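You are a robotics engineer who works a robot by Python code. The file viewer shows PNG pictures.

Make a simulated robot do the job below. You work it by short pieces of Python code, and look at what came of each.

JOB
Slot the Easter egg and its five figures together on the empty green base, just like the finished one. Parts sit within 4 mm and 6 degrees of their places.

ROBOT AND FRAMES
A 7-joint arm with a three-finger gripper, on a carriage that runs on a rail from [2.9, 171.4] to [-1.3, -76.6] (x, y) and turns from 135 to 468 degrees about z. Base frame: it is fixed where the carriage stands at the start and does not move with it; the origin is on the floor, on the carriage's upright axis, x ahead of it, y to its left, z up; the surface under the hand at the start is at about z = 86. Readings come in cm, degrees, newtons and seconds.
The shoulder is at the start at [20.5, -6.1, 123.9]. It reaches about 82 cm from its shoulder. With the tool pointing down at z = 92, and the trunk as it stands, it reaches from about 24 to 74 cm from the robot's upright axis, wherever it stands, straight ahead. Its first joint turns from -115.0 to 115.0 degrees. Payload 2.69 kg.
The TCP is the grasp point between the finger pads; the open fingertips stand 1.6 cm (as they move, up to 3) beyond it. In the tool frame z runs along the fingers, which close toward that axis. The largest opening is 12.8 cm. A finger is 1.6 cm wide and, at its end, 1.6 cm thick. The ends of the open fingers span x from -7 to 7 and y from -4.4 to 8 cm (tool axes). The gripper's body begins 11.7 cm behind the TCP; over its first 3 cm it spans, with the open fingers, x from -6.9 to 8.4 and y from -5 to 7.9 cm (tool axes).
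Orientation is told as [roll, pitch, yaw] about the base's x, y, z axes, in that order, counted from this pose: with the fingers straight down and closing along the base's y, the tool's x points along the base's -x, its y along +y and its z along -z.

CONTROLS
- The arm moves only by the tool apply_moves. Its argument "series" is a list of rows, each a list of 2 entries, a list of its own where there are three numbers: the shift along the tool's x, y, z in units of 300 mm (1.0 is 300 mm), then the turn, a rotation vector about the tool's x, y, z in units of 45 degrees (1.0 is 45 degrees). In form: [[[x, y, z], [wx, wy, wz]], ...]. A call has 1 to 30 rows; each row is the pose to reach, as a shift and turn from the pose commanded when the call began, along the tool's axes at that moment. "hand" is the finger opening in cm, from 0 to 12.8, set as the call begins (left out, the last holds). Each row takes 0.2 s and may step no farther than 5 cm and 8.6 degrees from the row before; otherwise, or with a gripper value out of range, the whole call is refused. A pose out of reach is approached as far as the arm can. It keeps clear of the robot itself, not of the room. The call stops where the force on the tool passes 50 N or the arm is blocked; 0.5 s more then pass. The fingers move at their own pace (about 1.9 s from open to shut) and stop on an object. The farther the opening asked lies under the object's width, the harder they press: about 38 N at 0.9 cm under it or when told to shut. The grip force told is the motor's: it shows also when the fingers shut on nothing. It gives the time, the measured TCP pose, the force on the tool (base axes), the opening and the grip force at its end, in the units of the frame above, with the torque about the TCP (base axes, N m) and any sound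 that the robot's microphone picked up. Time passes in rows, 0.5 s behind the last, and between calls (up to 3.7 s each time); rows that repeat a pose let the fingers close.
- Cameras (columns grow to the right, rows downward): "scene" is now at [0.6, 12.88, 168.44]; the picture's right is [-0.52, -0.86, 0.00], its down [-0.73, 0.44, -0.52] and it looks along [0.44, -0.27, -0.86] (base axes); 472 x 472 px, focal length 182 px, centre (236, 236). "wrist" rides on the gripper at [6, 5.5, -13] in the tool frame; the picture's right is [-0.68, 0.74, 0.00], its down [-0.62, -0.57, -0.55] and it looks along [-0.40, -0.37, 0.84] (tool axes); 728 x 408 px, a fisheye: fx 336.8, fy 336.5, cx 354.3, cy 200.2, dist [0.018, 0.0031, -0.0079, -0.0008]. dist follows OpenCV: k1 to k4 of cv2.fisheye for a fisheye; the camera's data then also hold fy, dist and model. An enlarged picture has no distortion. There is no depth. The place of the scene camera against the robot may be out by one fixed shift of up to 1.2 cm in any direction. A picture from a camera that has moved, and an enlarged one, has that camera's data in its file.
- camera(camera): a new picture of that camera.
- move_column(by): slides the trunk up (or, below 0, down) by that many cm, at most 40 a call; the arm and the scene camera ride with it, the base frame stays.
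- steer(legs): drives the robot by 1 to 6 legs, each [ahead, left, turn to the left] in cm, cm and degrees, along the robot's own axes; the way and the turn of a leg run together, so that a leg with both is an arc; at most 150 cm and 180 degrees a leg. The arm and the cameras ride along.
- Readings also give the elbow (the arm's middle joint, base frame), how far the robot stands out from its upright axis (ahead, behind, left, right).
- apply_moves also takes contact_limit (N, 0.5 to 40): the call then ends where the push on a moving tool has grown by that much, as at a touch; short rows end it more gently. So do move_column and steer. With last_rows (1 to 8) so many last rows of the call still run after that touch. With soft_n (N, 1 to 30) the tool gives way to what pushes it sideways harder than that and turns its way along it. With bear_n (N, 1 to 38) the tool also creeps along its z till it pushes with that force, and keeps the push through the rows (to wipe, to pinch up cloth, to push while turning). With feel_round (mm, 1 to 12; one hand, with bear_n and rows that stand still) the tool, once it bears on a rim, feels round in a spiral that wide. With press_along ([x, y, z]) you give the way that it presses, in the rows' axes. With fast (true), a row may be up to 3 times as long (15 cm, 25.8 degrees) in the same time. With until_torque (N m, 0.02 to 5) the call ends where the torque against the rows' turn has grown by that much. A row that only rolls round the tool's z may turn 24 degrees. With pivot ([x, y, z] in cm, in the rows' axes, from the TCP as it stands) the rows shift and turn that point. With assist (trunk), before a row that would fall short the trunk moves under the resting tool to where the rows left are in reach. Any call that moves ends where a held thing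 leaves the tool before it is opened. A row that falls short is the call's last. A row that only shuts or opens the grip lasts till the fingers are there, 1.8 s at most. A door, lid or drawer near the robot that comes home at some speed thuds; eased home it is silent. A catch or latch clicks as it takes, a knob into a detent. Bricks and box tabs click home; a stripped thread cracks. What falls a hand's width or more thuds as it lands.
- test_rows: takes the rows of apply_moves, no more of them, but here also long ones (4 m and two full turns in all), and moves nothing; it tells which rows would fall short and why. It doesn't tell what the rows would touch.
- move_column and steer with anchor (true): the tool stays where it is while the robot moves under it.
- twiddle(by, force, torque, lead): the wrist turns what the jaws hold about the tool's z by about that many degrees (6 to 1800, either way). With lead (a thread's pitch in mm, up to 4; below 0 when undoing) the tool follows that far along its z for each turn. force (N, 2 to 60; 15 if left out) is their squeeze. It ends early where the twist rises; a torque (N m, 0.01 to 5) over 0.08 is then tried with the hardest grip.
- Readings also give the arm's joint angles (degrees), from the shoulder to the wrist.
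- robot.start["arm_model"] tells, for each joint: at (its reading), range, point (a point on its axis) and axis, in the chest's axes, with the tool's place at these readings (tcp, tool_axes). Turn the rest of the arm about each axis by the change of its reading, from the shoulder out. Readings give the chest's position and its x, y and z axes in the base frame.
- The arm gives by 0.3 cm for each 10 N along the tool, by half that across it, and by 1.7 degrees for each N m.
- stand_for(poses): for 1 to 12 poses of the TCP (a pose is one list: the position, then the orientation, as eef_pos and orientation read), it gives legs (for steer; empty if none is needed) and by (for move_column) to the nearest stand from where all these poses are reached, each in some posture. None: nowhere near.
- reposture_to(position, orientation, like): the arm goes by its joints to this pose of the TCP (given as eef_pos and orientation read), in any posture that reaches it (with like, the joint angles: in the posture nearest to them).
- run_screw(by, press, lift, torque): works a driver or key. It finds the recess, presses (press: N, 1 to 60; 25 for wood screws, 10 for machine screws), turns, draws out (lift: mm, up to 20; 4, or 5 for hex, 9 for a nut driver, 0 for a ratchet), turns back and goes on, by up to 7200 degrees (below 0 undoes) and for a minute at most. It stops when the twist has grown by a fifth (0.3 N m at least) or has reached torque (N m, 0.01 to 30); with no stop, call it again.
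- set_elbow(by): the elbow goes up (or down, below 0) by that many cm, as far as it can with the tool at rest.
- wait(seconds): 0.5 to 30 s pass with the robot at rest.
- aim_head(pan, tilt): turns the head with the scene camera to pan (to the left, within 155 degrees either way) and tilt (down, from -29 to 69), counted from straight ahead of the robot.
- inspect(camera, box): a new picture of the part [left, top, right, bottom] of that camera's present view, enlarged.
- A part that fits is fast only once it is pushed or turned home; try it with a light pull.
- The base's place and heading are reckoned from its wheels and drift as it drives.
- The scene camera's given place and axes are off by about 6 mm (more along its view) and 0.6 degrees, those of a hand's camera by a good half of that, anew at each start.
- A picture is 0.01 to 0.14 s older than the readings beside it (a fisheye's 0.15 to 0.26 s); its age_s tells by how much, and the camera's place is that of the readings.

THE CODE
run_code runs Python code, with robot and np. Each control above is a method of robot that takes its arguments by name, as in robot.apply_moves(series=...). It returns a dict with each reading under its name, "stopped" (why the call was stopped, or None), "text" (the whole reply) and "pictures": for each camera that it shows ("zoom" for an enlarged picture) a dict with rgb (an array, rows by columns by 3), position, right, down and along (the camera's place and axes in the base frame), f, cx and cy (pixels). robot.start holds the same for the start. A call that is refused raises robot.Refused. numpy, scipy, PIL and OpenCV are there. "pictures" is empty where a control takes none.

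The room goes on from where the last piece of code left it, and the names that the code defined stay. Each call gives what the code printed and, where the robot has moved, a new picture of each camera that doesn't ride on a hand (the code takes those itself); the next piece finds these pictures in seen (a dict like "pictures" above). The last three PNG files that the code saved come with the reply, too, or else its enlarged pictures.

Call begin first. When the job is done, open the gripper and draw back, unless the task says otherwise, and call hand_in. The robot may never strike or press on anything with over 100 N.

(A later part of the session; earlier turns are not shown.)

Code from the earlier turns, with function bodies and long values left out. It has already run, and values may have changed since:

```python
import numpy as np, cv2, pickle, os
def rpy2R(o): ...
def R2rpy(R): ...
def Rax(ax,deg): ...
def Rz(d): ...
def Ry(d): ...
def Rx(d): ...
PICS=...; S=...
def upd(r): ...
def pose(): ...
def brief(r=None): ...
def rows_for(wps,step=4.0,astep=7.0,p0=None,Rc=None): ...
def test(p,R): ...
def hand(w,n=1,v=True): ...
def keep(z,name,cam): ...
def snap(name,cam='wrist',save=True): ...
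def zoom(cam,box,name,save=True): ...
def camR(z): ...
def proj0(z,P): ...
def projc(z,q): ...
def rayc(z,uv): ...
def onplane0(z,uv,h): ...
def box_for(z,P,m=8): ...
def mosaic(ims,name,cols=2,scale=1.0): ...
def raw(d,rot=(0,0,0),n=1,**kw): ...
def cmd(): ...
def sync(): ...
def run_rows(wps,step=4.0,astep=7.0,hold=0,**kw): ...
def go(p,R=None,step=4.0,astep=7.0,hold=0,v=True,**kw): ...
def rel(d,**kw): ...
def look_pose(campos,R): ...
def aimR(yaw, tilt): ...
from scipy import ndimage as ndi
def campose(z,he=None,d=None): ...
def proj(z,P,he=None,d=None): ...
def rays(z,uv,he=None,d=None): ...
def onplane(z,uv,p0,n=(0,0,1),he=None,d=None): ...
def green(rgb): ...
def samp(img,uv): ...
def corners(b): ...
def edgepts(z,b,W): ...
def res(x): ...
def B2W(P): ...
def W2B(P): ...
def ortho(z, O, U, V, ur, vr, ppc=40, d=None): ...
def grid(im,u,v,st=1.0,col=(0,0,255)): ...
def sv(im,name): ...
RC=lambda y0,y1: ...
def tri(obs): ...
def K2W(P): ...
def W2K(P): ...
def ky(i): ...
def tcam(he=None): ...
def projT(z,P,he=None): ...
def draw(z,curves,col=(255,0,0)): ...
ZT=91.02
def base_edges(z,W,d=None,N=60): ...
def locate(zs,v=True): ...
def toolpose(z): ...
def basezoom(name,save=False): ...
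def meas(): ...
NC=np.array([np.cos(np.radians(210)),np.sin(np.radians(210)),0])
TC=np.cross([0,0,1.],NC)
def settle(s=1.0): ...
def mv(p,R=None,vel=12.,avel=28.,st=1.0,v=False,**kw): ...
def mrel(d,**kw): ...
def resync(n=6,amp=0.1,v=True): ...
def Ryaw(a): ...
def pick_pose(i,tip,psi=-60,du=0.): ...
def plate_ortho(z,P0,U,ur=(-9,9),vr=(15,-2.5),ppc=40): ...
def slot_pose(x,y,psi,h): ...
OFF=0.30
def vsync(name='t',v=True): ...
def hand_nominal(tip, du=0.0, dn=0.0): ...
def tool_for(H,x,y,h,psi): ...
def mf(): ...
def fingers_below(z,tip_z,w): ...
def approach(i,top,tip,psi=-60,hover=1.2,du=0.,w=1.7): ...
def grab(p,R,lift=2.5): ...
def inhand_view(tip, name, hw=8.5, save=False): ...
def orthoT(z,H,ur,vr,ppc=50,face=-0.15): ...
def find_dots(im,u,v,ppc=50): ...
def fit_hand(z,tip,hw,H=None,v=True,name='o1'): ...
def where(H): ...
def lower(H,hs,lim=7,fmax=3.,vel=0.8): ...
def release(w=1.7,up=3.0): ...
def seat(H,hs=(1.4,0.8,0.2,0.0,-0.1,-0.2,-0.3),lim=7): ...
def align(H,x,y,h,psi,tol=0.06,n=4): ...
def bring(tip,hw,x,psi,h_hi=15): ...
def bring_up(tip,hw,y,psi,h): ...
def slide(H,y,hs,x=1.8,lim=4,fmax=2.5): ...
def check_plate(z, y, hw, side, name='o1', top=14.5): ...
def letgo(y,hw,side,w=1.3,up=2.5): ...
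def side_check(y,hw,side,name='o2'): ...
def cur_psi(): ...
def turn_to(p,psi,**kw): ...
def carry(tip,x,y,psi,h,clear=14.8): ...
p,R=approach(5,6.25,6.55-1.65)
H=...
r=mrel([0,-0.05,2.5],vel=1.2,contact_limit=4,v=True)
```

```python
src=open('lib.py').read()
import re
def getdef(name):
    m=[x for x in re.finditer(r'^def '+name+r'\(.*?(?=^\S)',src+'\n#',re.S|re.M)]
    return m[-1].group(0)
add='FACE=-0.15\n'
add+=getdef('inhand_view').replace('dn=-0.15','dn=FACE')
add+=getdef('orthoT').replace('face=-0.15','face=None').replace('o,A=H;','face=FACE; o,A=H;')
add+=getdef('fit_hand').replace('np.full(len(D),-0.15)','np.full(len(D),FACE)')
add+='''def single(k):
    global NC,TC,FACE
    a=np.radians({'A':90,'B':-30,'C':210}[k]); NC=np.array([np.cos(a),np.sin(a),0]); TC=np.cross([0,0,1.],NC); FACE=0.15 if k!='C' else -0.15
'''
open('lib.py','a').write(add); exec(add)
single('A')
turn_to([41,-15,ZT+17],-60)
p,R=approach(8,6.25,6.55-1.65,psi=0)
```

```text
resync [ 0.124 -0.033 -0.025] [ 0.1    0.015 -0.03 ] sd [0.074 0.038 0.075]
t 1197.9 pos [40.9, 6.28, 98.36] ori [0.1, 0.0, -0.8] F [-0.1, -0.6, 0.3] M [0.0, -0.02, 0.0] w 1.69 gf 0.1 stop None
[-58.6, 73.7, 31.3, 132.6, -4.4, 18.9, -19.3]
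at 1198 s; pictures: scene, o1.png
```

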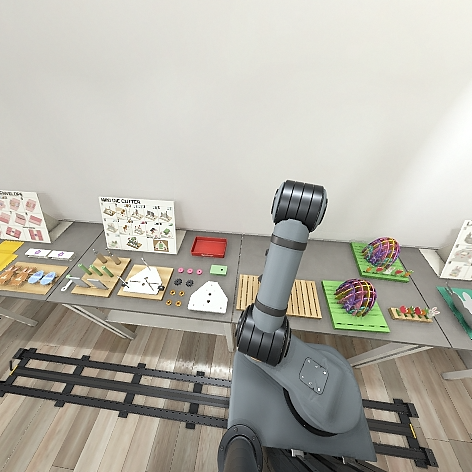

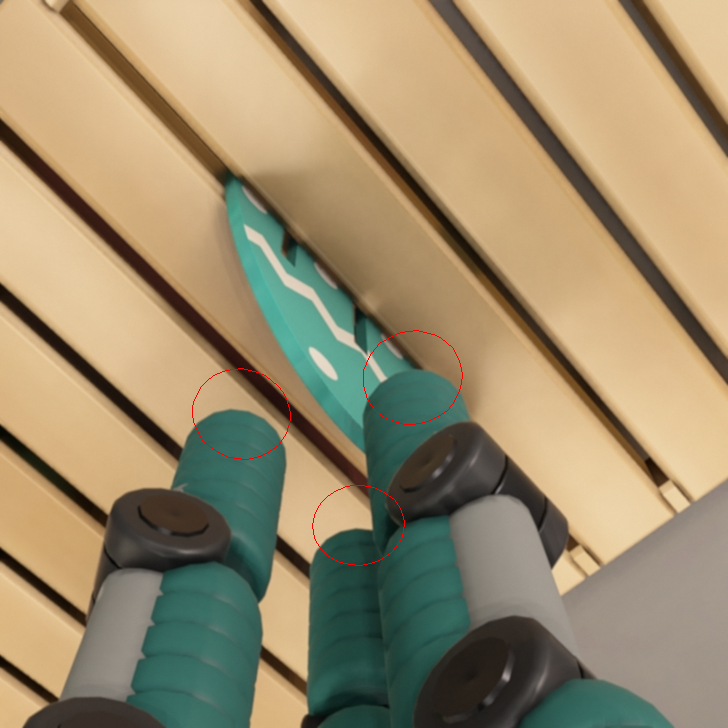

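```python
if grab(p,R):
    carry(6.55,1.8,6.3,0,16.0)
    z=inhand_view(6.55,'i',4.4,True)
    H=fit_hand(z,6.55,3.8)
```

```text
t 1201.3 pos [41.0, 6.1, 95.97] ori [0.1, 0.0, -0.8] F [-0.1, 0.6, -1.0] M [-0.04, -0.01, 0.03] w 1.69 gf 0.0 stop None
t 1202.9 pos [40.82, 6.31, 95.79] ori [-0.3, 0.1, -0.8] F [-0.7, 1.6, -0.4] M [0.13, 0.01, 0.02] w 0.89 gf 37.8 stop None
[ 0.16  0.91 -0.09]
t 1206.2 pos [41.02, 6.3, 98.44] ori [-0.4, 0.1, -0.8] F [-0.6, -0.7, -0.6] M [0.01, 0.01, -0.01] w 0.89 gf 37.8 stop None
[ 0.41 -0.3  -0.21]
t 1217.0 pos [41.33, -25.38, 113.66] ori [-0.1, 0.0, 1.6] F [-0.5, -0.8, 0.1] M [-0.02, 0.03, 0.0] w 0.89 gf 37.6 stop None
in hand: dots 2 cost 0.5 [ 0.193 -0.008  0.054 -0.466 -0.228  0.146] foot shift [ 0.222 -0.067  0.054]
at 1217 s; pictures: scene, i.png, o1.png
```

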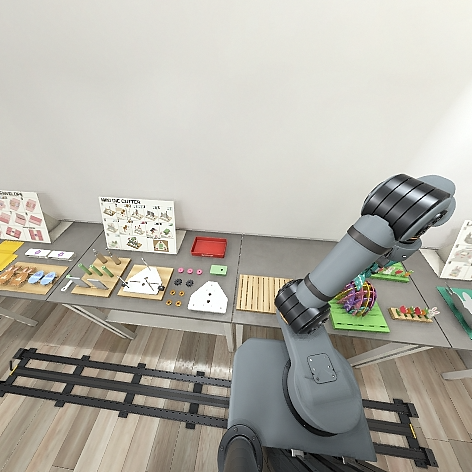

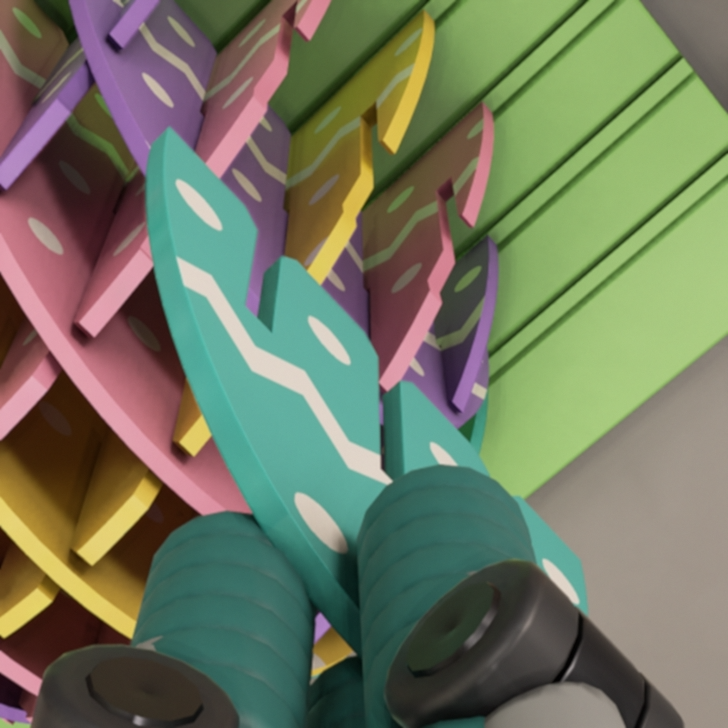

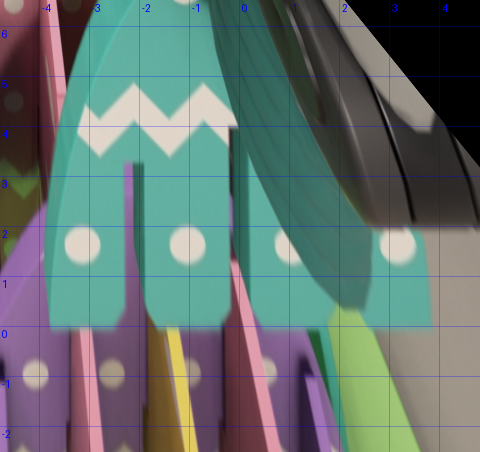

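```python
add=getdef('fit_hand').replace('max(tip,4)','max(tip,7.7)').replace('np.full(len(D),-0.15)','np.full(len(D),FACE)')
open('lib.py','a').write(add); exec(add)
H=fit_hand(z,6.55,3.8)
vsync(); mv(*tool_for(H,1.8,6.3,15.5,0),vel=3,st=0)
r=mv(*tool_for(H,1.8,6.3,9.0,0),vel=2.5,contact_limit=3)
print(align(H,1.8,6.3,9.0,0))
ok=slide(H,6.3,[8.0,7.2],lim=3.5,fmax=2)
z=inhand_view(6.55,'i3',5,True)
```

```text
in hand: dots 2 cost 0.5 [ 0.193 -0.008  0.055 -0.463 -0.229  0.147] foot shift [ 0.222 -0.066  0.055]
locate [ 73  46   0 100] mad 0.012 [-0.123  0.127 -0.044  0.066 -0.01  -0.02 ]
vis err [-0.05  -0.135  0.042] [-0.131 -0.017  0.086]
  at [1.908 6.34  9.007] tilt [-0.248  0.131  0.245]
  at [1.626 6.314 8.931] tilt [0.172 0.146 0.22 ]
  at [1.773 6.386 9.044] tilt [0.256 0.134 0.217]
  at [1.771 6.269 8.928] tilt [0.197 0.16  0.224]
True
  h 8.0 at [1.794 6.287 8.01 ] [0.245 0.14  0.202] F [-0.26 -0.17 -0.07] [0.02, -0.01, -0.01]
  h 7.2 at [1.825 6.226 7.173] [0.248 0.092 0.212] F [ 0.15 -0.03 -0.03] [-0.01, 0.0, -0.02]
at 1235 s; pictures: scene, o1.png, i3.png
```

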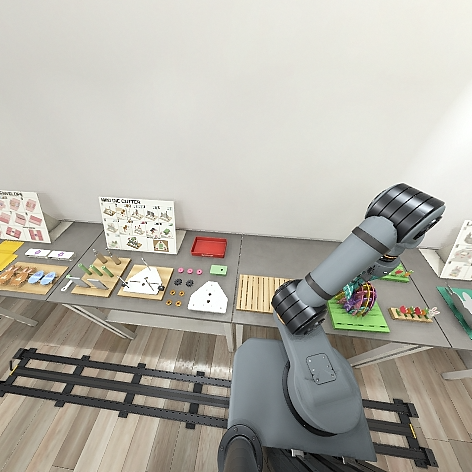

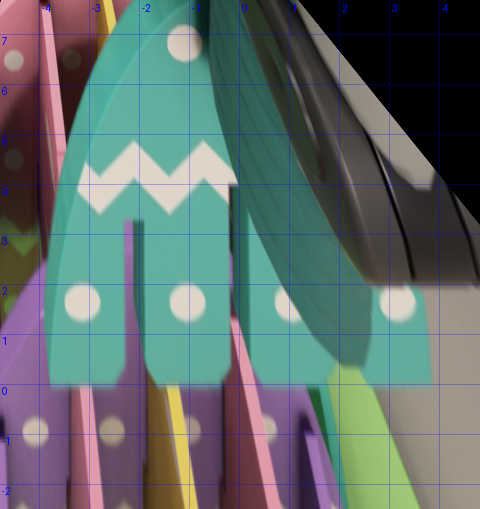

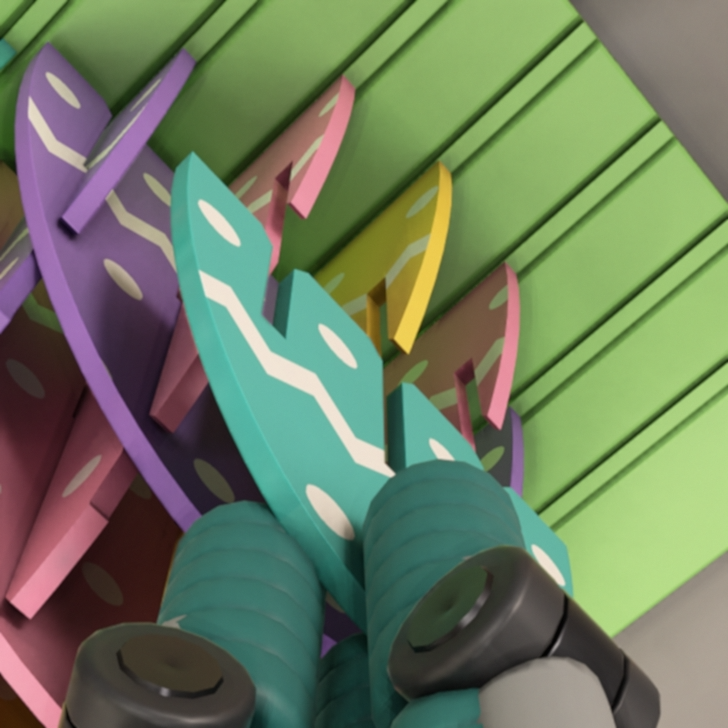

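```python
ok=slide(H,6.33,[6.2,5.2,4.5,4.1,3.8,3.55],lim=3,fmax=1.5)
z=inhand_view(6.55,'i3',5,True)
```

```text
h 6.2 at [1.83  6.365 6.283] [0.26  0.147 0.215] F [-0.24  0.07 -0.11] [0.01, 0.04, 0.01]
  h 5.2 at [1.821 6.392 5.206] [0.311 0.139 0.229] F [ 0.2  -0.21 -0.11] [-0.03, -0.01, -0.03]
  h 4.5 at [1.721 6.302 4.547] [0.212 0.196 0.225] F [ 0.1  -0.07 -0.37] [-0.03, 0.03, 0.0]
  h 4.1 at [1.736 6.33  4.09 ] [0.34  0.062 0.183] F [ 0.02 -0.04 -0.24] [0.01, 0.02, -0.02]
  h 3.8 at [1.818 6.362 3.779] [0.235 0.15  0.222] F [-0.07  0.01 -0.02] [0.01, -0.01, 0.02]
  h 3.55 at [1.826 6.308 3.56 ] [0.21  0.086 0.2  ] F [-0.13  0.24 -0.1 ] [-0.02, 0.0, 0.0]
at 1249 s; pictures: scene, i3.png
```

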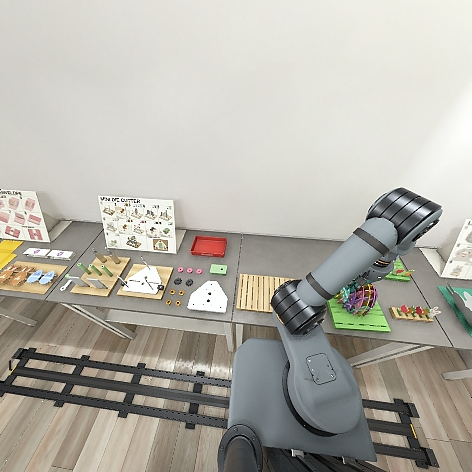

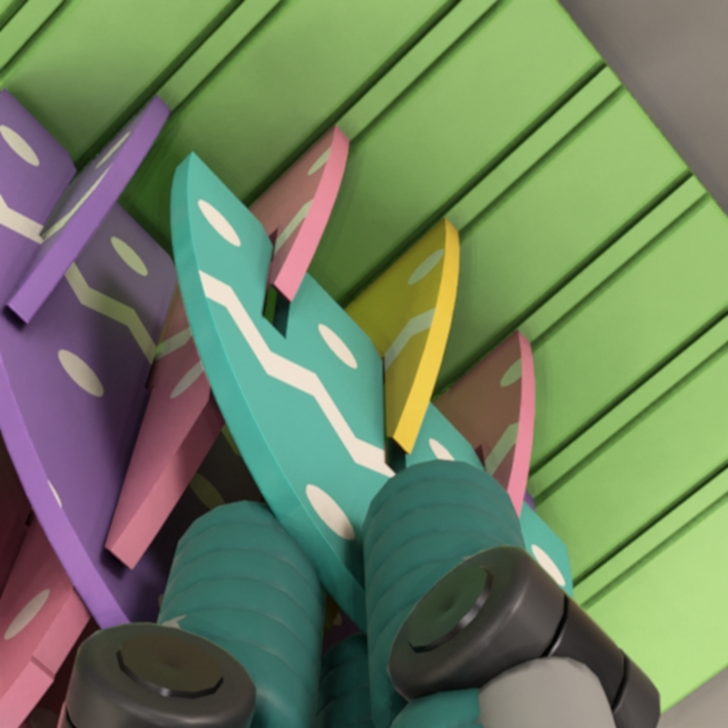

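```python
ok=slide(H,6.32,[3.3,3.05],lim=3,fmax=1.5)
z=inhand_view(6.55,'i3',5,True)
```

```text
h 3.3 at [1.83  6.372 3.262] [0.227 0.291 0.25 ] F [-0.1  -0.25 -0.13] [0.0, -0.02, 0.01]
  h 3.05 at [1.827 6.297 3.02 ] [0.24  0.105 0.21 ] F [ 0.01  0.1  -0.18] [-0.02, 0.0, 0.01]
at 1252 s; pictures: scene, i3.png
```

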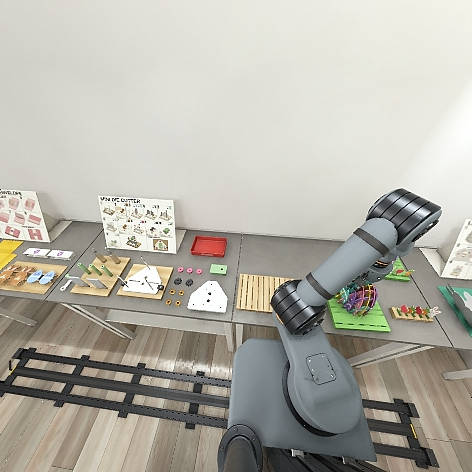

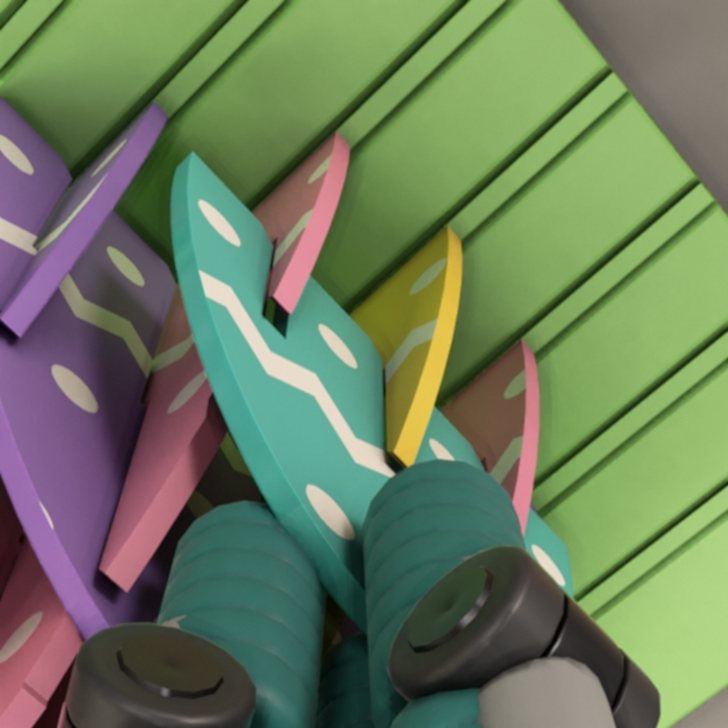

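```python
r=hand(1.22,n=6); print(mf())
z=inhand_view(6.55,'i3',5,True)
r=mrel([0,0.05,2.5],vel=1.2,contact_limit=4,v=True)
if not r['stopped']:
    side_check(6.3,3.8,1); print(cur_psi(),S['last']['joint angles'])
```

```text
t 1253.7 pos [41.23, -25.2, 100.56] ori [0.3, 0.4, 1.6] F [-0.3, -0.7, -1.0] M [-0.02, 0.0, -0.02] w 1.18 gf 0.0 stop None
[-0.07  0.03 -0.12]
t 1258.1 pos [41.22, -25.28, 103.0] ori [0.3, 0.4, 1.6] F [0.7, -0.5, -0.3] M [-0.01, -0.02, 0.04] w 1.18 gf 0.0 stop None
locate [ 36  97 104  80] mad 0.014 [ 0.064  0.05  -0.079  0.101 -0.034 -0.053]
dots 4 du [-0.01  -0.013  0.001 -0.012] dv [0.    0.001 0.038 0.04 ]
-43.413329846803464 [-23.8, 75.1, 23.5, 109.7, -14.4, 54.8, -22.7]
at 1264 s; pictures: scene, i3.png, bs.png, o2.png
```

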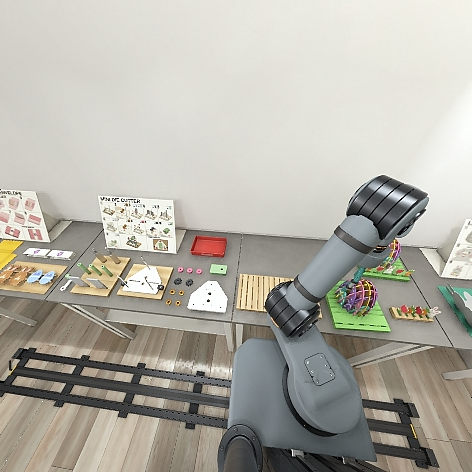

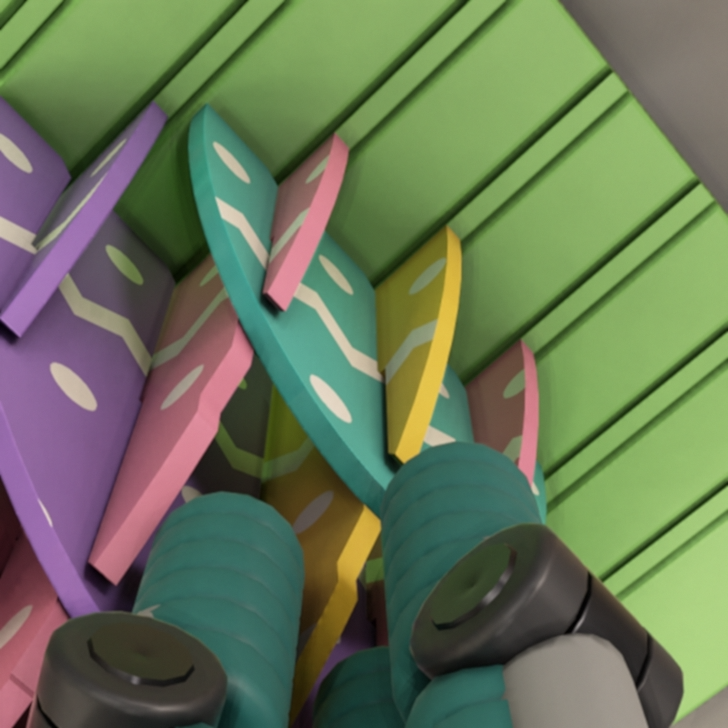

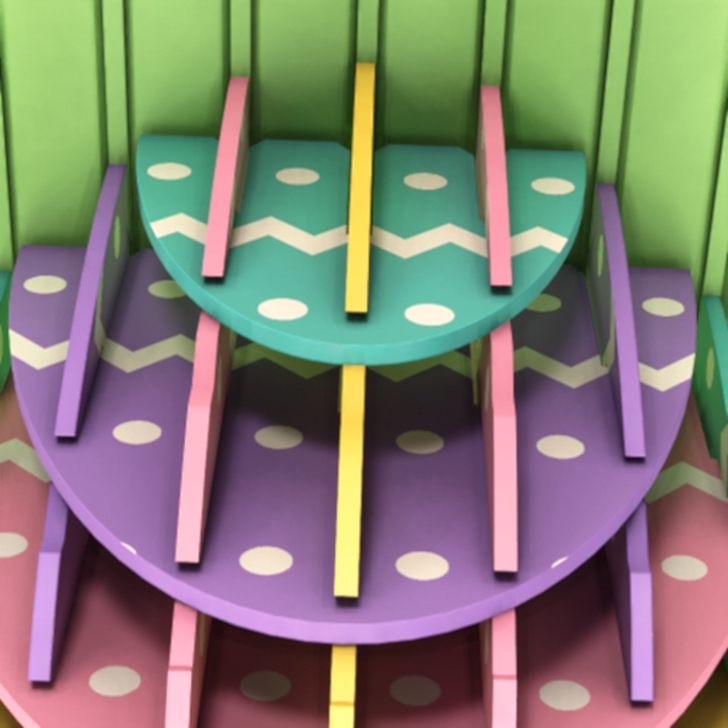

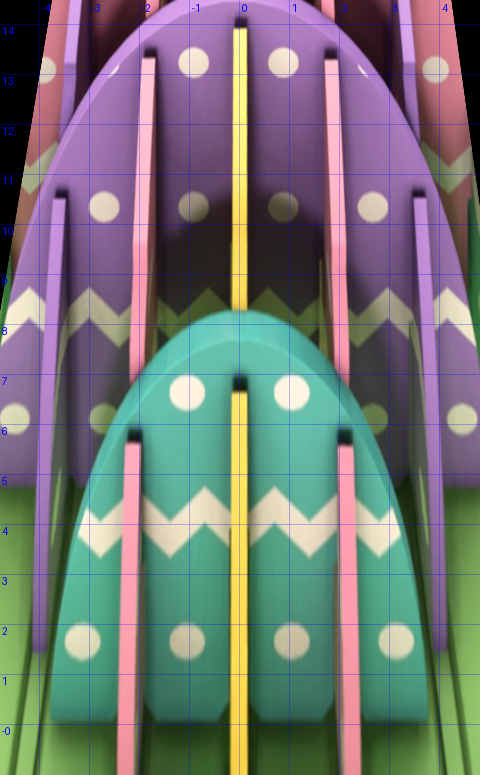

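```python
c1=tri([('f0z',(303,75)),('f1z',(570,136)),('f2z',(697,345))]); c2=tri([('f0z',(468,81)),('f1z',(676,268)),('f2z',(680,480))]); c3=tri([('f0z',(293,495)),('f1z',(168,484)),('f2z',(181,321))])
print(c1,c2,c3)
d=c1[0]-c3[0]; print(np.linalg.norm(d),np.degrees(np.arctan2(-d[0],d[1])),np.linalg.norm(c2[0]-c1[0]),(c2[0]+c3[0])/2)
FR=np.r_[((c2[0]+c3[0])/2)[:2],87.92,np.degrees(np.arctan2(-d[0],d[1]))]
def F2W(P): return np.array(P,float)@Rz(FR[3]).T+FR[:3]
Rf=Rz(FR[3]); ims=[]
for n in ['f0z','f1z','f2z']:
    im,u,v=ortho(PICS[n],FR[:3],Rf[:,1],Rf[:,0],(-9,9),(-3.5,3.5),50); ims.append(grid(im,u,v,1))
mosaic(ims,'o1',1)
ims=[]
for n,yy in [('f0z',6),('f0z',3),('f0z',0),('f0z',-3),('f0z',-6),('f1z',-6)]:
    im,u,v=ortho(PICS[n],F2W([0,yy+0.15,0]),Rf[:,0],[0,0,1],(-3,3),(8.5,-1),50); ims.append(grid(im,u,v,1))
mosaic(ims,'o2',3)
```

```text
(array([ 34.914, -47.297,  87.954]), array([0.118, 0.074, 0.044])) (array([ 39.307, -47.329,  88.089]), array([0.032, 0.085, 0.105])) (array([ 34.791, -62.267,  87.971]), array([0.049, 0.09 , 0.128]))
14.970529719645839 -0.4695218600598815 4.3952569726988795 [ 37.049 -54.798  88.03 ]
at 1264 s; pictures: o1.png, o2.png
```

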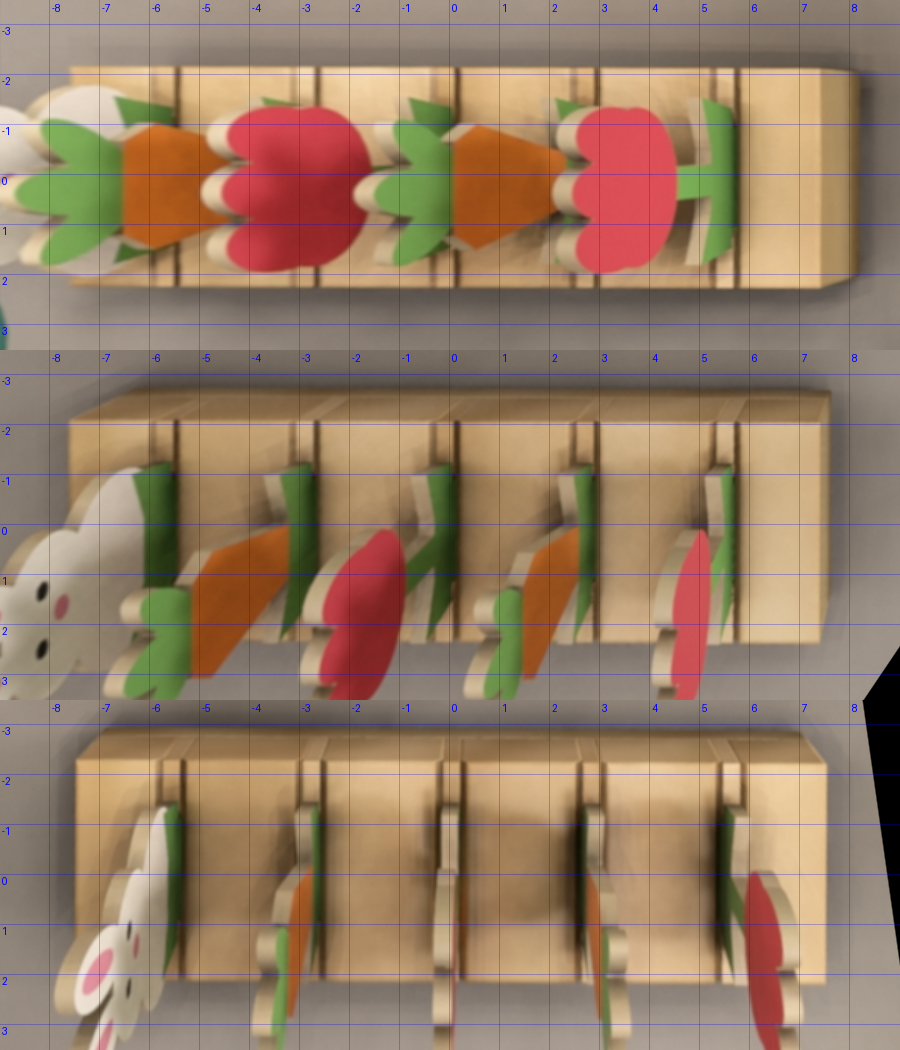

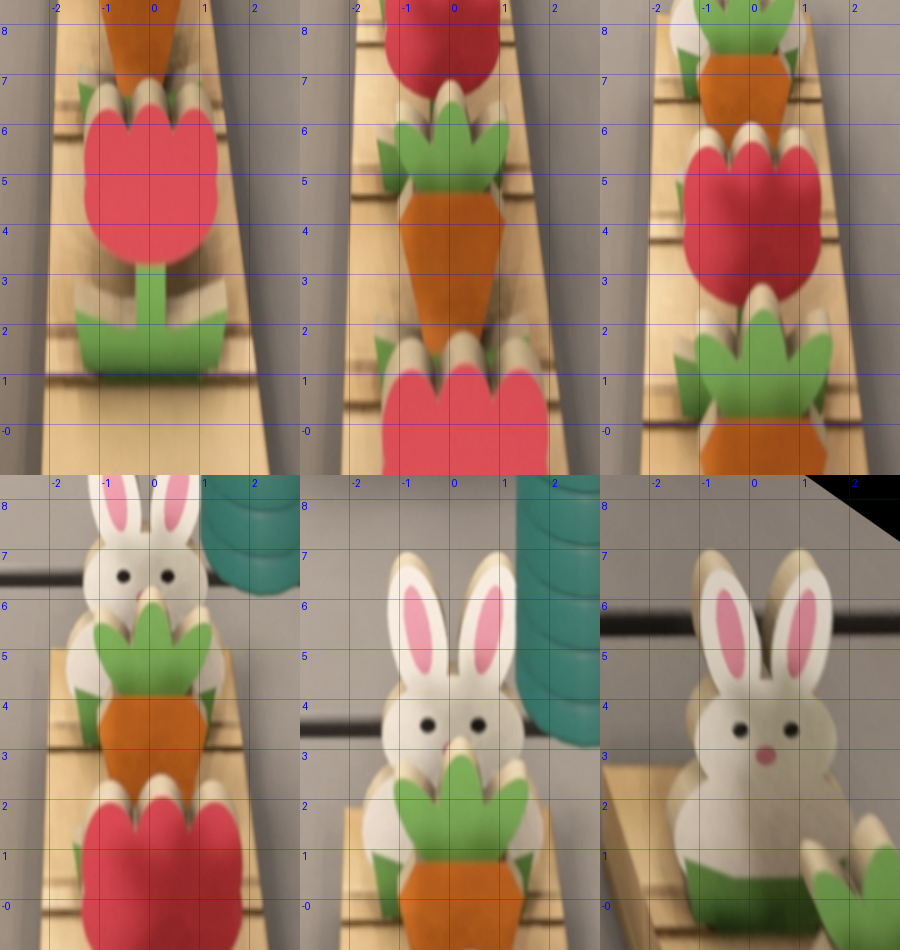

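```python
FR[1]-=0.06; FR[0]+=0.02
add=r'''
def F2W(P): return np.array(P,float)@Rz(FR[3]).T+FR[:3]
'''
open('lib.py','a').write(add)
ims=[]
for n,yy in [('f0z',5.6),('f0z',2.8),('f0z',0),('f0z',-2.8),('f0z',-5.6),('f1z',-5.6)]:
    im,u,v=ortho(PICS[n],F2W([0,yy+0.15,0]),Rf[:,0],[0,0,1],(-3,3),(8.5,-1),50); ims.append(grid(im,u,v,1))
mosaic(ims,'o2',6)
single('C')
turn_to([37,-48,ZT+17],-60,hand=1.7); print(S['last']['joint angles'])
def fig_pose(yy,tip,psi=-60):
    R=Ryaw(psi+FR[3]); p=F2W([0,yy,0])-R@NC*OFF; p[2]=ZT+tip
    return p,R
mv([37,-49,ZT+10],v=True)
print(test(*fig_pose(-5.6,3.3)),test(*fig_pose(-5.6,9)),test(*fig_pose(-5.6,12)))
```

```text
[16.8, 53.1, 47.1, 65.4, -22.7, 80.1, -32.4]
t 1271.3 pos [37.03, -48.91, 101.05] ori [0.1, 0.1, -60.2] F [-0.4, 0.8, 1.0] M [0.01, 0.03, 0.01] w 1.65 gf 0.1 stop None
every row is in reach every row is in reach every row is in reach
at 1271 s; pictures: scene, o2.png
```

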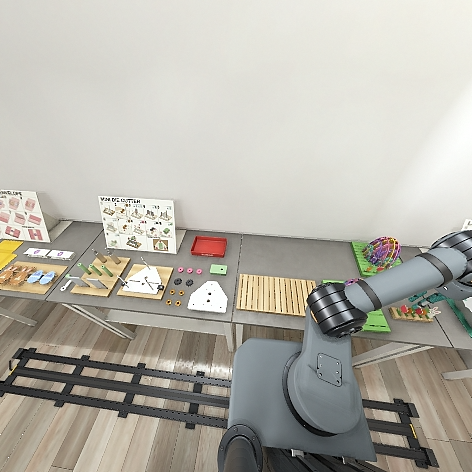

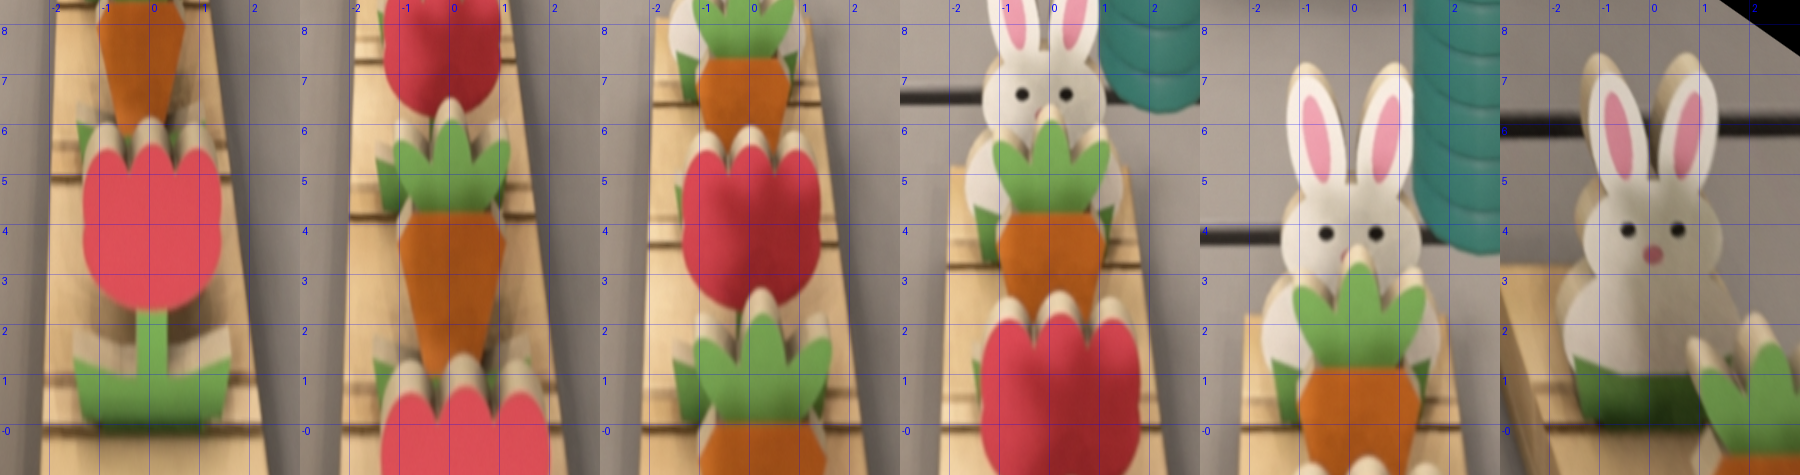

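```python
add=r'''
def fig_pose(yy,tip,psi=-60):
    R=Ryaw(psi+FR[3]); p=F2W([0.03,yy,0])-R@NC*OFF; p[2]=ZT+tip
    return p,R
def fig_approach(yy,top,tip,w=1.7):
    p,R=fig_pose(yy,tip); c=cmd()[0]
    if c[2]<ZT+10: mv([c[0],c[1],ZT+10],vel=5,st=0)
    mv([p[0],p[1],ZT+10],R,st=0.5,hand=w); resync(4,v=False)
    ph=np.r_[p[:2],ZT+top+1.2]
    mv(ph,R,vel=2.5,contact_limit=4,st=0.5); resync(); mv(ph,R,v=True); print(S['last']['joint angles'])
    z=zoom('wrist',[260,40,460,240],'pz',False)
    sv(draw(z,fingers_below(z,87.92+top,w)),'o1')
    return p,R
'''
open('lib.py','a').write(add); exec(add)
p,R=fig_approach(5.6,5.6,3.3)
```

```text
resync [ 0.128  0.037 -0.001] [-0.223 -0.012  0.269] sd [0.044 0.089 0.073]
t 1283.8 pos [37.06, -48.87, 97.75] ori [-0.1, -0.3, -60.6] F [-0.1, 0.3, -0.5] M [0.01, 0.01, -0.01] w 1.65 gf 0.1 stop None
[14.4, 56.1, 59.4, 65.6, -17.5, 64.3, -27.1]
at 1284 s; pictures: scene, o1.png
```

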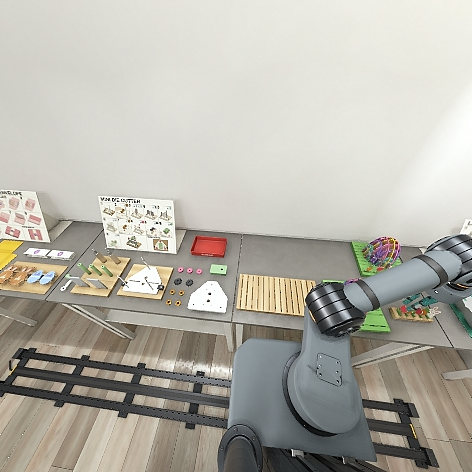

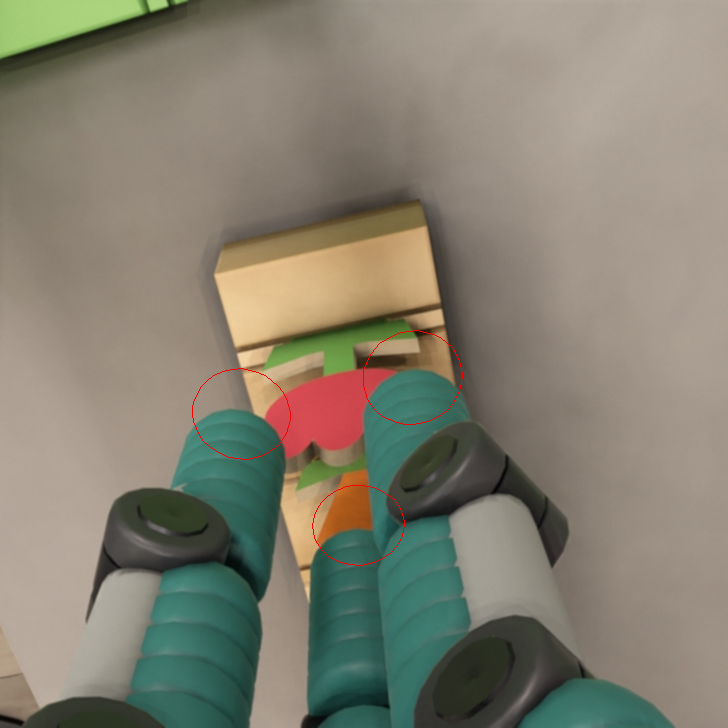

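```python
add=r'''
def fig_carry(tip,y):
    c=cmd()[0]; zs=ZT+tip+1.6+8.2
    r=mv([c[0],c[1],zs],vel=5,st=0)
    p,R=tool_for(hand_nominal(tip),-9.2,y,9.8,30)
    mv([p[0],-47,zs],R,st=0)
    mv(p,R,vel=8,v=True)
    z=zoom('wrist',[290,100,420,230],'ifig',False)
    im,u,v=orthoT(z,hand_nominal(tip),(-3,3),(4,-2.5),100); sv(grid(im,u,v,0.5),'o1')
    return z
'''
open('lib.py','a').write(add); exec(add)
if grab(p,R):
    z=fig_carry(3.3,-4.38); sv(z['rgb'],'i')
```

```text
t 1288.1 pos [37.09, -48.84, 94.49] ori [-0.1, -0.3, -60.6] F [0.6, -0.2, -0.5] M [-0.01, 0.02, 0.01] w 1.65 gf 0.0 stop None
t 1289.7 pos [37.08, -48.83, 94.49] ori [0.0, 0.3, -60.7] F [-1.1, 0.9, -0.7] M [0.05, 0.0, 0.02] w 0.81 gf 38.3 stop None
[-0.16  0.52  0.16]
t 1293.1 pos [37.12, -49.03, 96.85] ori [0.0, 0.3, -60.7] F [0.1, -0.7, -0.3] M [0.0, -0.01, 0.04] w 0.81 gf 37.2 stop None
[-0.29  0.05 -0.23]
t 1303.9 pos [30.35, -35.97, 104.12] ori [-0.1, -0.2, 31.4] F [-0.6, -0.7, 0.4] M [0.02, -0.01, -0.01] w 0.81 gf 37.7 stop None
at 1304 s; pictures: scene, o1.png, i.png
```

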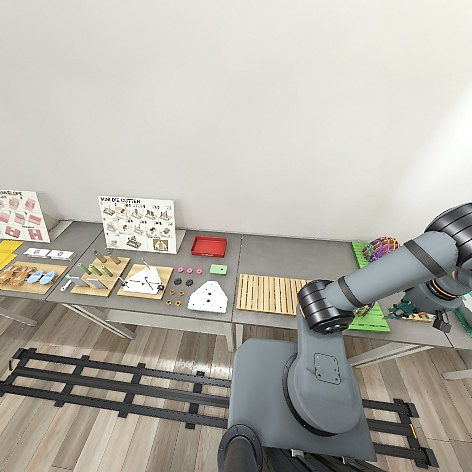

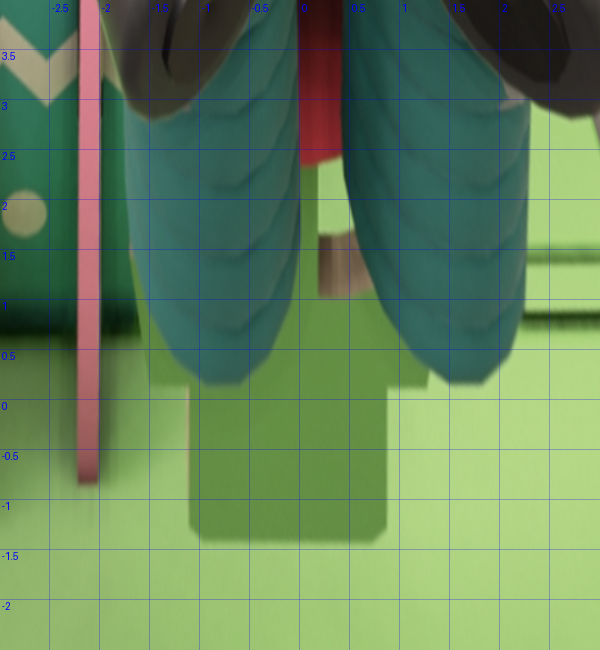

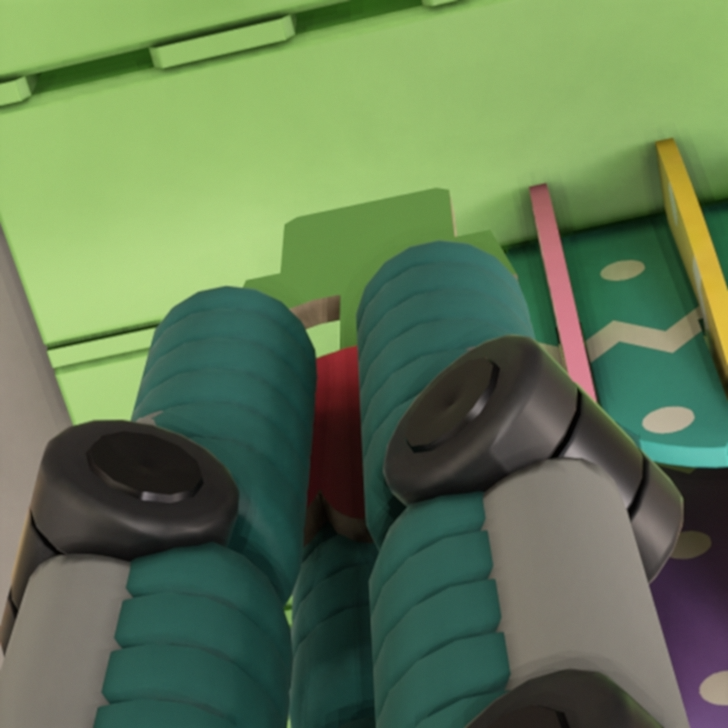

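```python
add=r'''
def fig_fit(z,tip):
    im,u,v=orthoT(z,hand_nominal(tip),(-3,3),(4,-2.5),100); f=im.astype(float)
    ref=np.median(f[(v<-0.5)&(v>-1.0)][:,np.abs(u)<0.5].reshape(-1,3),0)
    m=np.linalg.norm(ndi.gaussian_filter(f,(1,1,0))-ref,axis=2)<22
    lab,_=ndi.label(m); m=lab==lab[np.argmin(np.abs(v+0.75)),np.argmin(np.abs(u))]
    rows=np.where((v<-0.3)&(v>-1.1))[0]
    L=np.array([u[m[r]].min() for r in rows]); Rr=np.array([u[m[r]].max() for r in rows])
    uc=np.median(L+Rr)/2; cols=np.where(np.abs(u-uc)<0.7)[0]
    Bv=np.array([v[m[:,c]].min() for c in cols])-0.02
    sl=np.polyfit(u[cols],Bv,1)[0]
    dv=np.median(Bv)+1.6
    print('tab centre %.3f width %.3f bottom dv %.3f slope %.2f deg'%(uc,np.median(Rr-L)+0.03,dv,np.degrees(sl)))
    dn=0.055+0.3*(dv/2.4-0.055)
    o,A=hand_nominal(tip,du=uc+0.01,dn=dn)
    o=o+A[:,2]*(dv-2.4*dn)
    return (o,A),abs(np.median(Rr-L)+0.03-1.98)<0.08 and abs(np.degrees(sl))<2
def fig_place(H,y):
    vsync(); mv(*tool_for(H,-9.2,y,9.3,30),vel=3,st=0)
    r=mv(*tool_for(H,-9.2,y,2.2,30),vel=2.5,contact_limit=3)
    if r['stopped']: return False
    if not align(H,-9.2,y,2.2,30): return False
    zoom('wrist',[270,80,440,250],'i2')
    ok=seat(H,lim=6)
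    zoom('wrist',[270,80,440,250],'i3')
    return ok
'''
open('lib.py','a').write(add); exec(add)
H,ok=fig_fit(z,3.3)
if ok: ok=fig_place(H,-4.38); print(ok)
```

```text
tab centre -0.520 width 2.780 bottom dv 0.195 slope -31.16 deg
at 1304 s; pictures: none, as the robot has not moved
```

```python
add=r'''
def fig_fit(z,tip):
    im,u,v=orthoT(z,hand_nominal(tip),(-3,3),(4,-2.5),100); f=ndi.gaussian_filter(im.astype(float),(1,1,0))
    rows=(v<-0.3)&(v>-1.1)
    g=np.linalg.norm(np.gradient(f[rows].mean(0),axis=0),axis=1)
    cs=np.arange(-0.5,0.5,0.005); sc=[np.sqrt(np.interp(c-0.99,u,g)*np.interp(c+0.99,u,g)) for c in cs]; uc=cs[np.argmax(sc)]
    def peak(x,g,x0,w):
        k=np.where(np.abs(x-x0)<w)[0]; i=k[np.argmax(g[k])]; ww=g[i-3:i+4]; return (x[i-3:i+4]*ww).sum()/ww.sum()
    L=peak(u,g,uc-0.99,0.06); Rr=peak(u,g,uc+0.99,0.06); uc=(L+Rr)/2
    bs=[]
    for s in (-0.5,0.5):
        cols=np.abs(u-uc-s)<0.25; gv=np.linalg.norm(np.gradient(f[:,cols].mean(1),axis=0),axis=1); bs.append(peak(v,gv,-1.5,0.4))
    dv=np.mean(bs)+1.6; sl=bs[1]-bs[0]
    print('tab centre %.3f width %.3f bottom dv %.3f slope %.2f deg'%(uc,Rr-L,dv,np.degrees(sl)))
    dn=0.055+0.3*(dv/2.4-0.055)
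    o,A=hand_nominal(tip,du=uc+0.01,dn=dn)
    o=o+A[:,2]*(dv-2.4*dn)
    return (o,A),abs(Rr-L-1.98)<0.08 and abs(np.degrees(sl))<2
'''
open('lib.py','a').write(add); exec(add)
H,ok=fig_fit(z,3.3)
if ok: ok=fig_place(H,-4.38); print(ok)
```

```text
tab centre -0.120 width 1.984 bottom dv 0.180 slope -0.57 deg
locate [ 45   6 120 117] mad 0.012 [-0.092 -0.004 -0.099  0.008 -0.013 -0.005]
vis err [-0.024 -0.011 -0.114] [ 0.019 -0.235 -0.25 ]
  at [-9.29  -4.46   2.338] tilt [0.088 0.05  0.09 ]
  at [-9.176 -4.375  2.208] tilt [0.077 0.025 0.1  ]
  h 1.4 [0.03 0.17 0.  ] [-0.02, 0.0, -0.04]
  h 0.8 [-0.04  0.07 -0.3 ] [-0.03, 0.0, 0.0]
  h 0.2 [-0.72  0.   -0.32] [-0.03, -0.04, -0.03]
  h 0.0 [-0.01  0.07  1.18] [0.0, -0.01, 0.0]
  h -0.1 [0.35 0.34 5.5 ] [0.03, -0.04, 0.02]
  ends at [-9.165 -4.362  0.033] [0.011 0.106 0.107]
True
at 1321 s; pictures: scene, i2.png, i3.png
```

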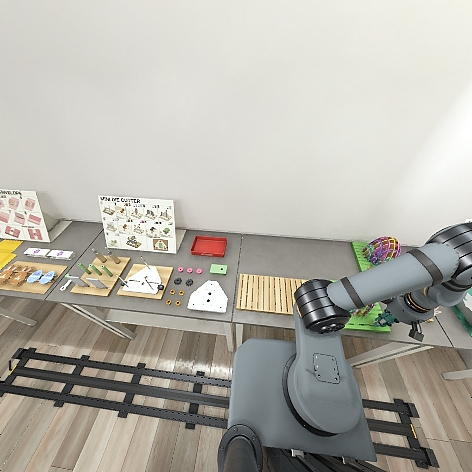

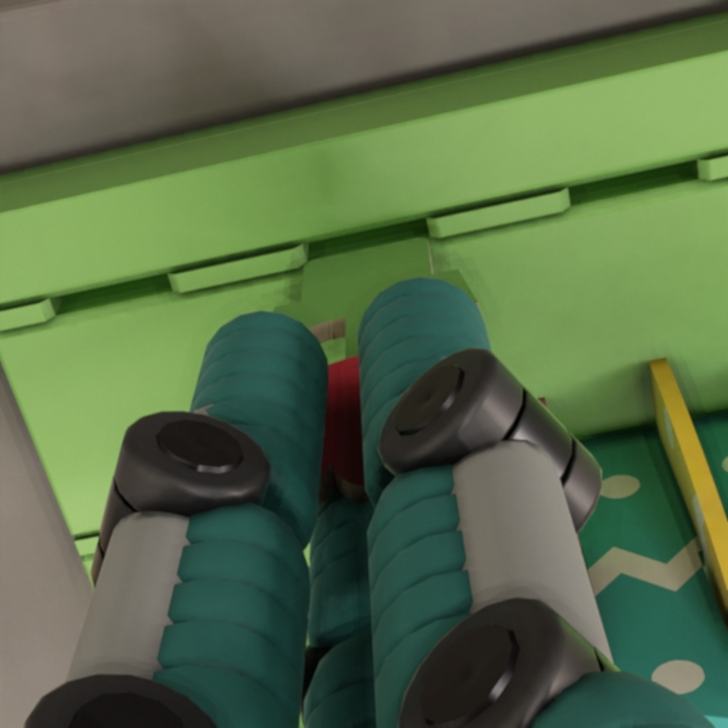

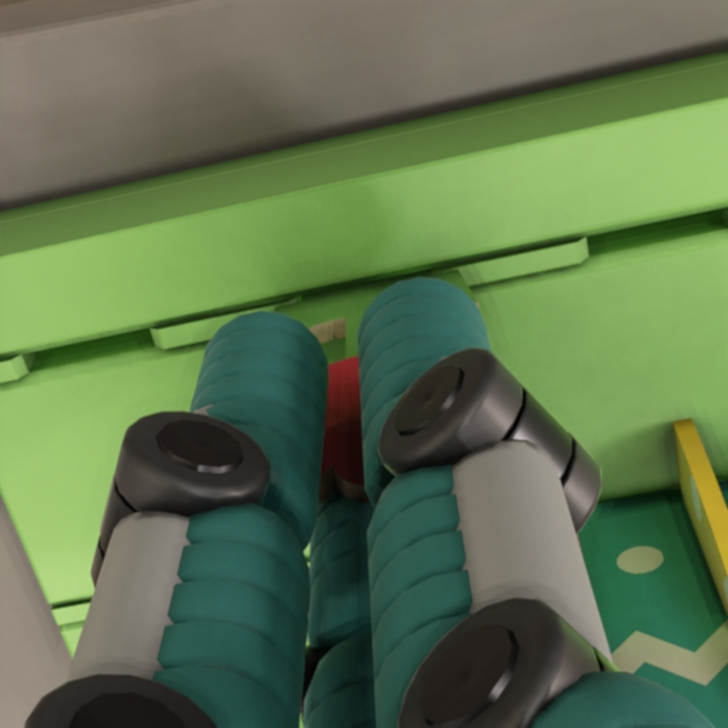

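```python
add=r'''
def fig_release():
    hand(1.5,n=4); print(mf())
    r=mrel([0,0,4.2],vel=2,contact_limit=4)
    zoom('wrist',[230,20,470,260],'i4')
    c=cmd()[0]; mv([c[0],c[1],ZT+10],vel=4,st=0)
def fig_back():
    c=cmd()[0]; mv([c[0],-47,ZT+10],vel=8,st=0)
'''
open('lib.py','a').write(add); exec(add)
fig_release(); fig_back()
p,R=fig_approach(2.8,6.1,3.2)
```

```text
t 1323.2 pos [30.26, -35.95, 94.24] ori [0.1, 0.0, 31.7] F [-0.2, 0.0, -0.3] M [0.01, 0.0, -0.01] w 1.52 gf 0.0 stop None
[-0.05 -0.1   0.21]
resync [0.043 0.049 0.023] [ 0.125  0.186 -0.03 ] sd [0.056 0.1   0.077]
t 1348.2 pos [37.01, -51.77, 98.35] ori [0.3, 0.0, -60.4] F [-0.9, -0.1, 0.6] M [0.0, -0.02, 0.01] w 1.67 gf 0.1 stop None
[21.0, 49.7, 62.1, 58.1, -19.0, 70.4, -29.7]
at 1348 s; pictures: scene, i4.png, o1.png
```

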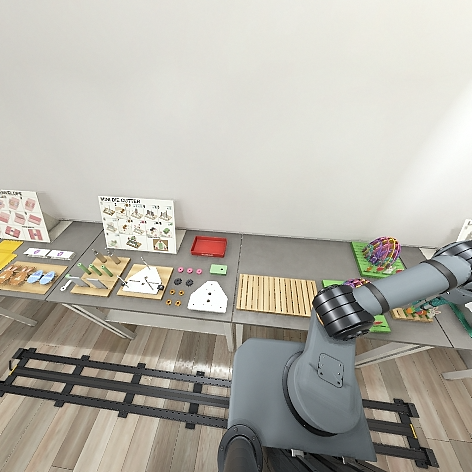

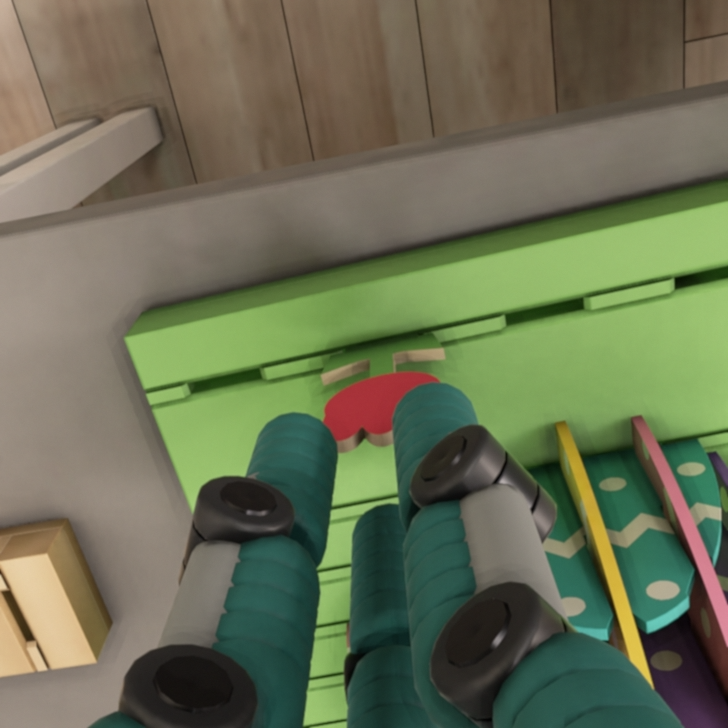

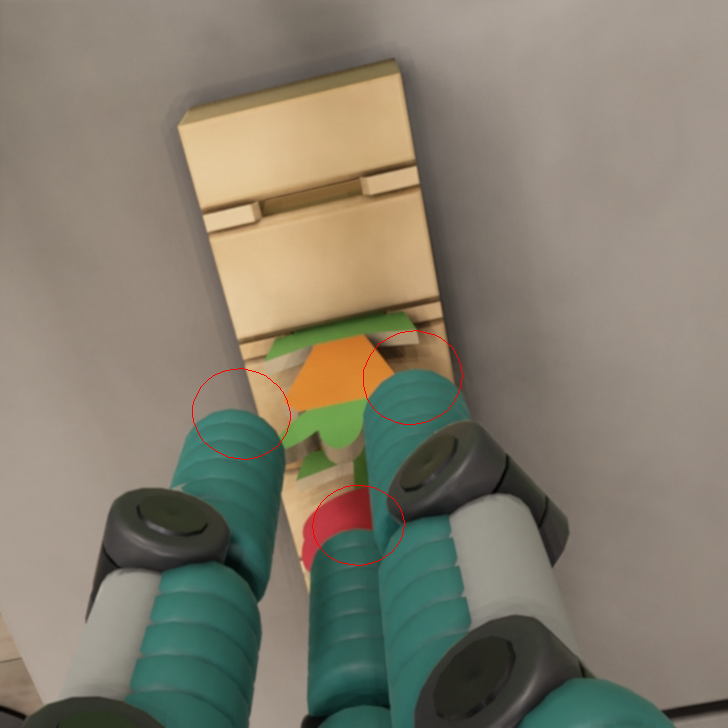

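```python
if grab(p,R):
    z=fig_carry(3.2,8.76); sv(z['rgb'],'i')
    H,ok=fig_fit(z,3.2)
```

```text
t 1352.9 pos [36.99, -51.63, 94.36] ori [0.3, 0.0, -60.4] F [0.1, 0.0, 0.4] M [0.02, 0.01, 0.0] w 1.67 gf 0.1 stop None
t 1354.5 pos [37.01, -51.64, 94.36] ori [0.3, 0.0, -60.5] F [0.2, 0.8, -0.4] M [0.1, -0.01, -0.02] w 0.71 gf 37.6 stop None
[-0.09  0.7  -0.12]
t 1357.9 pos [37.16, -51.83, 96.82] ori [0.0, -0.4, -60.5] F [-0.6, -0.1, 0.0] M [-0.02, -0.01, -0.01] w 0.71 gf 37.5 stop None
[-0.15  0.22  0.14]
t 1370.9 pos [29.85, -22.85, 103.97] ori [0.0, -0.3, 31.5] F [-0.1, 0.1, 0.0] M [0.01, 0.01, 0.01] w 0.71 gf 37.5 stop None
tab centre -0.020 width 1.985 bottom dv 0.160 slope 0.56 deg
at 1371 s; pictures: scene, o1.png, i.png
```

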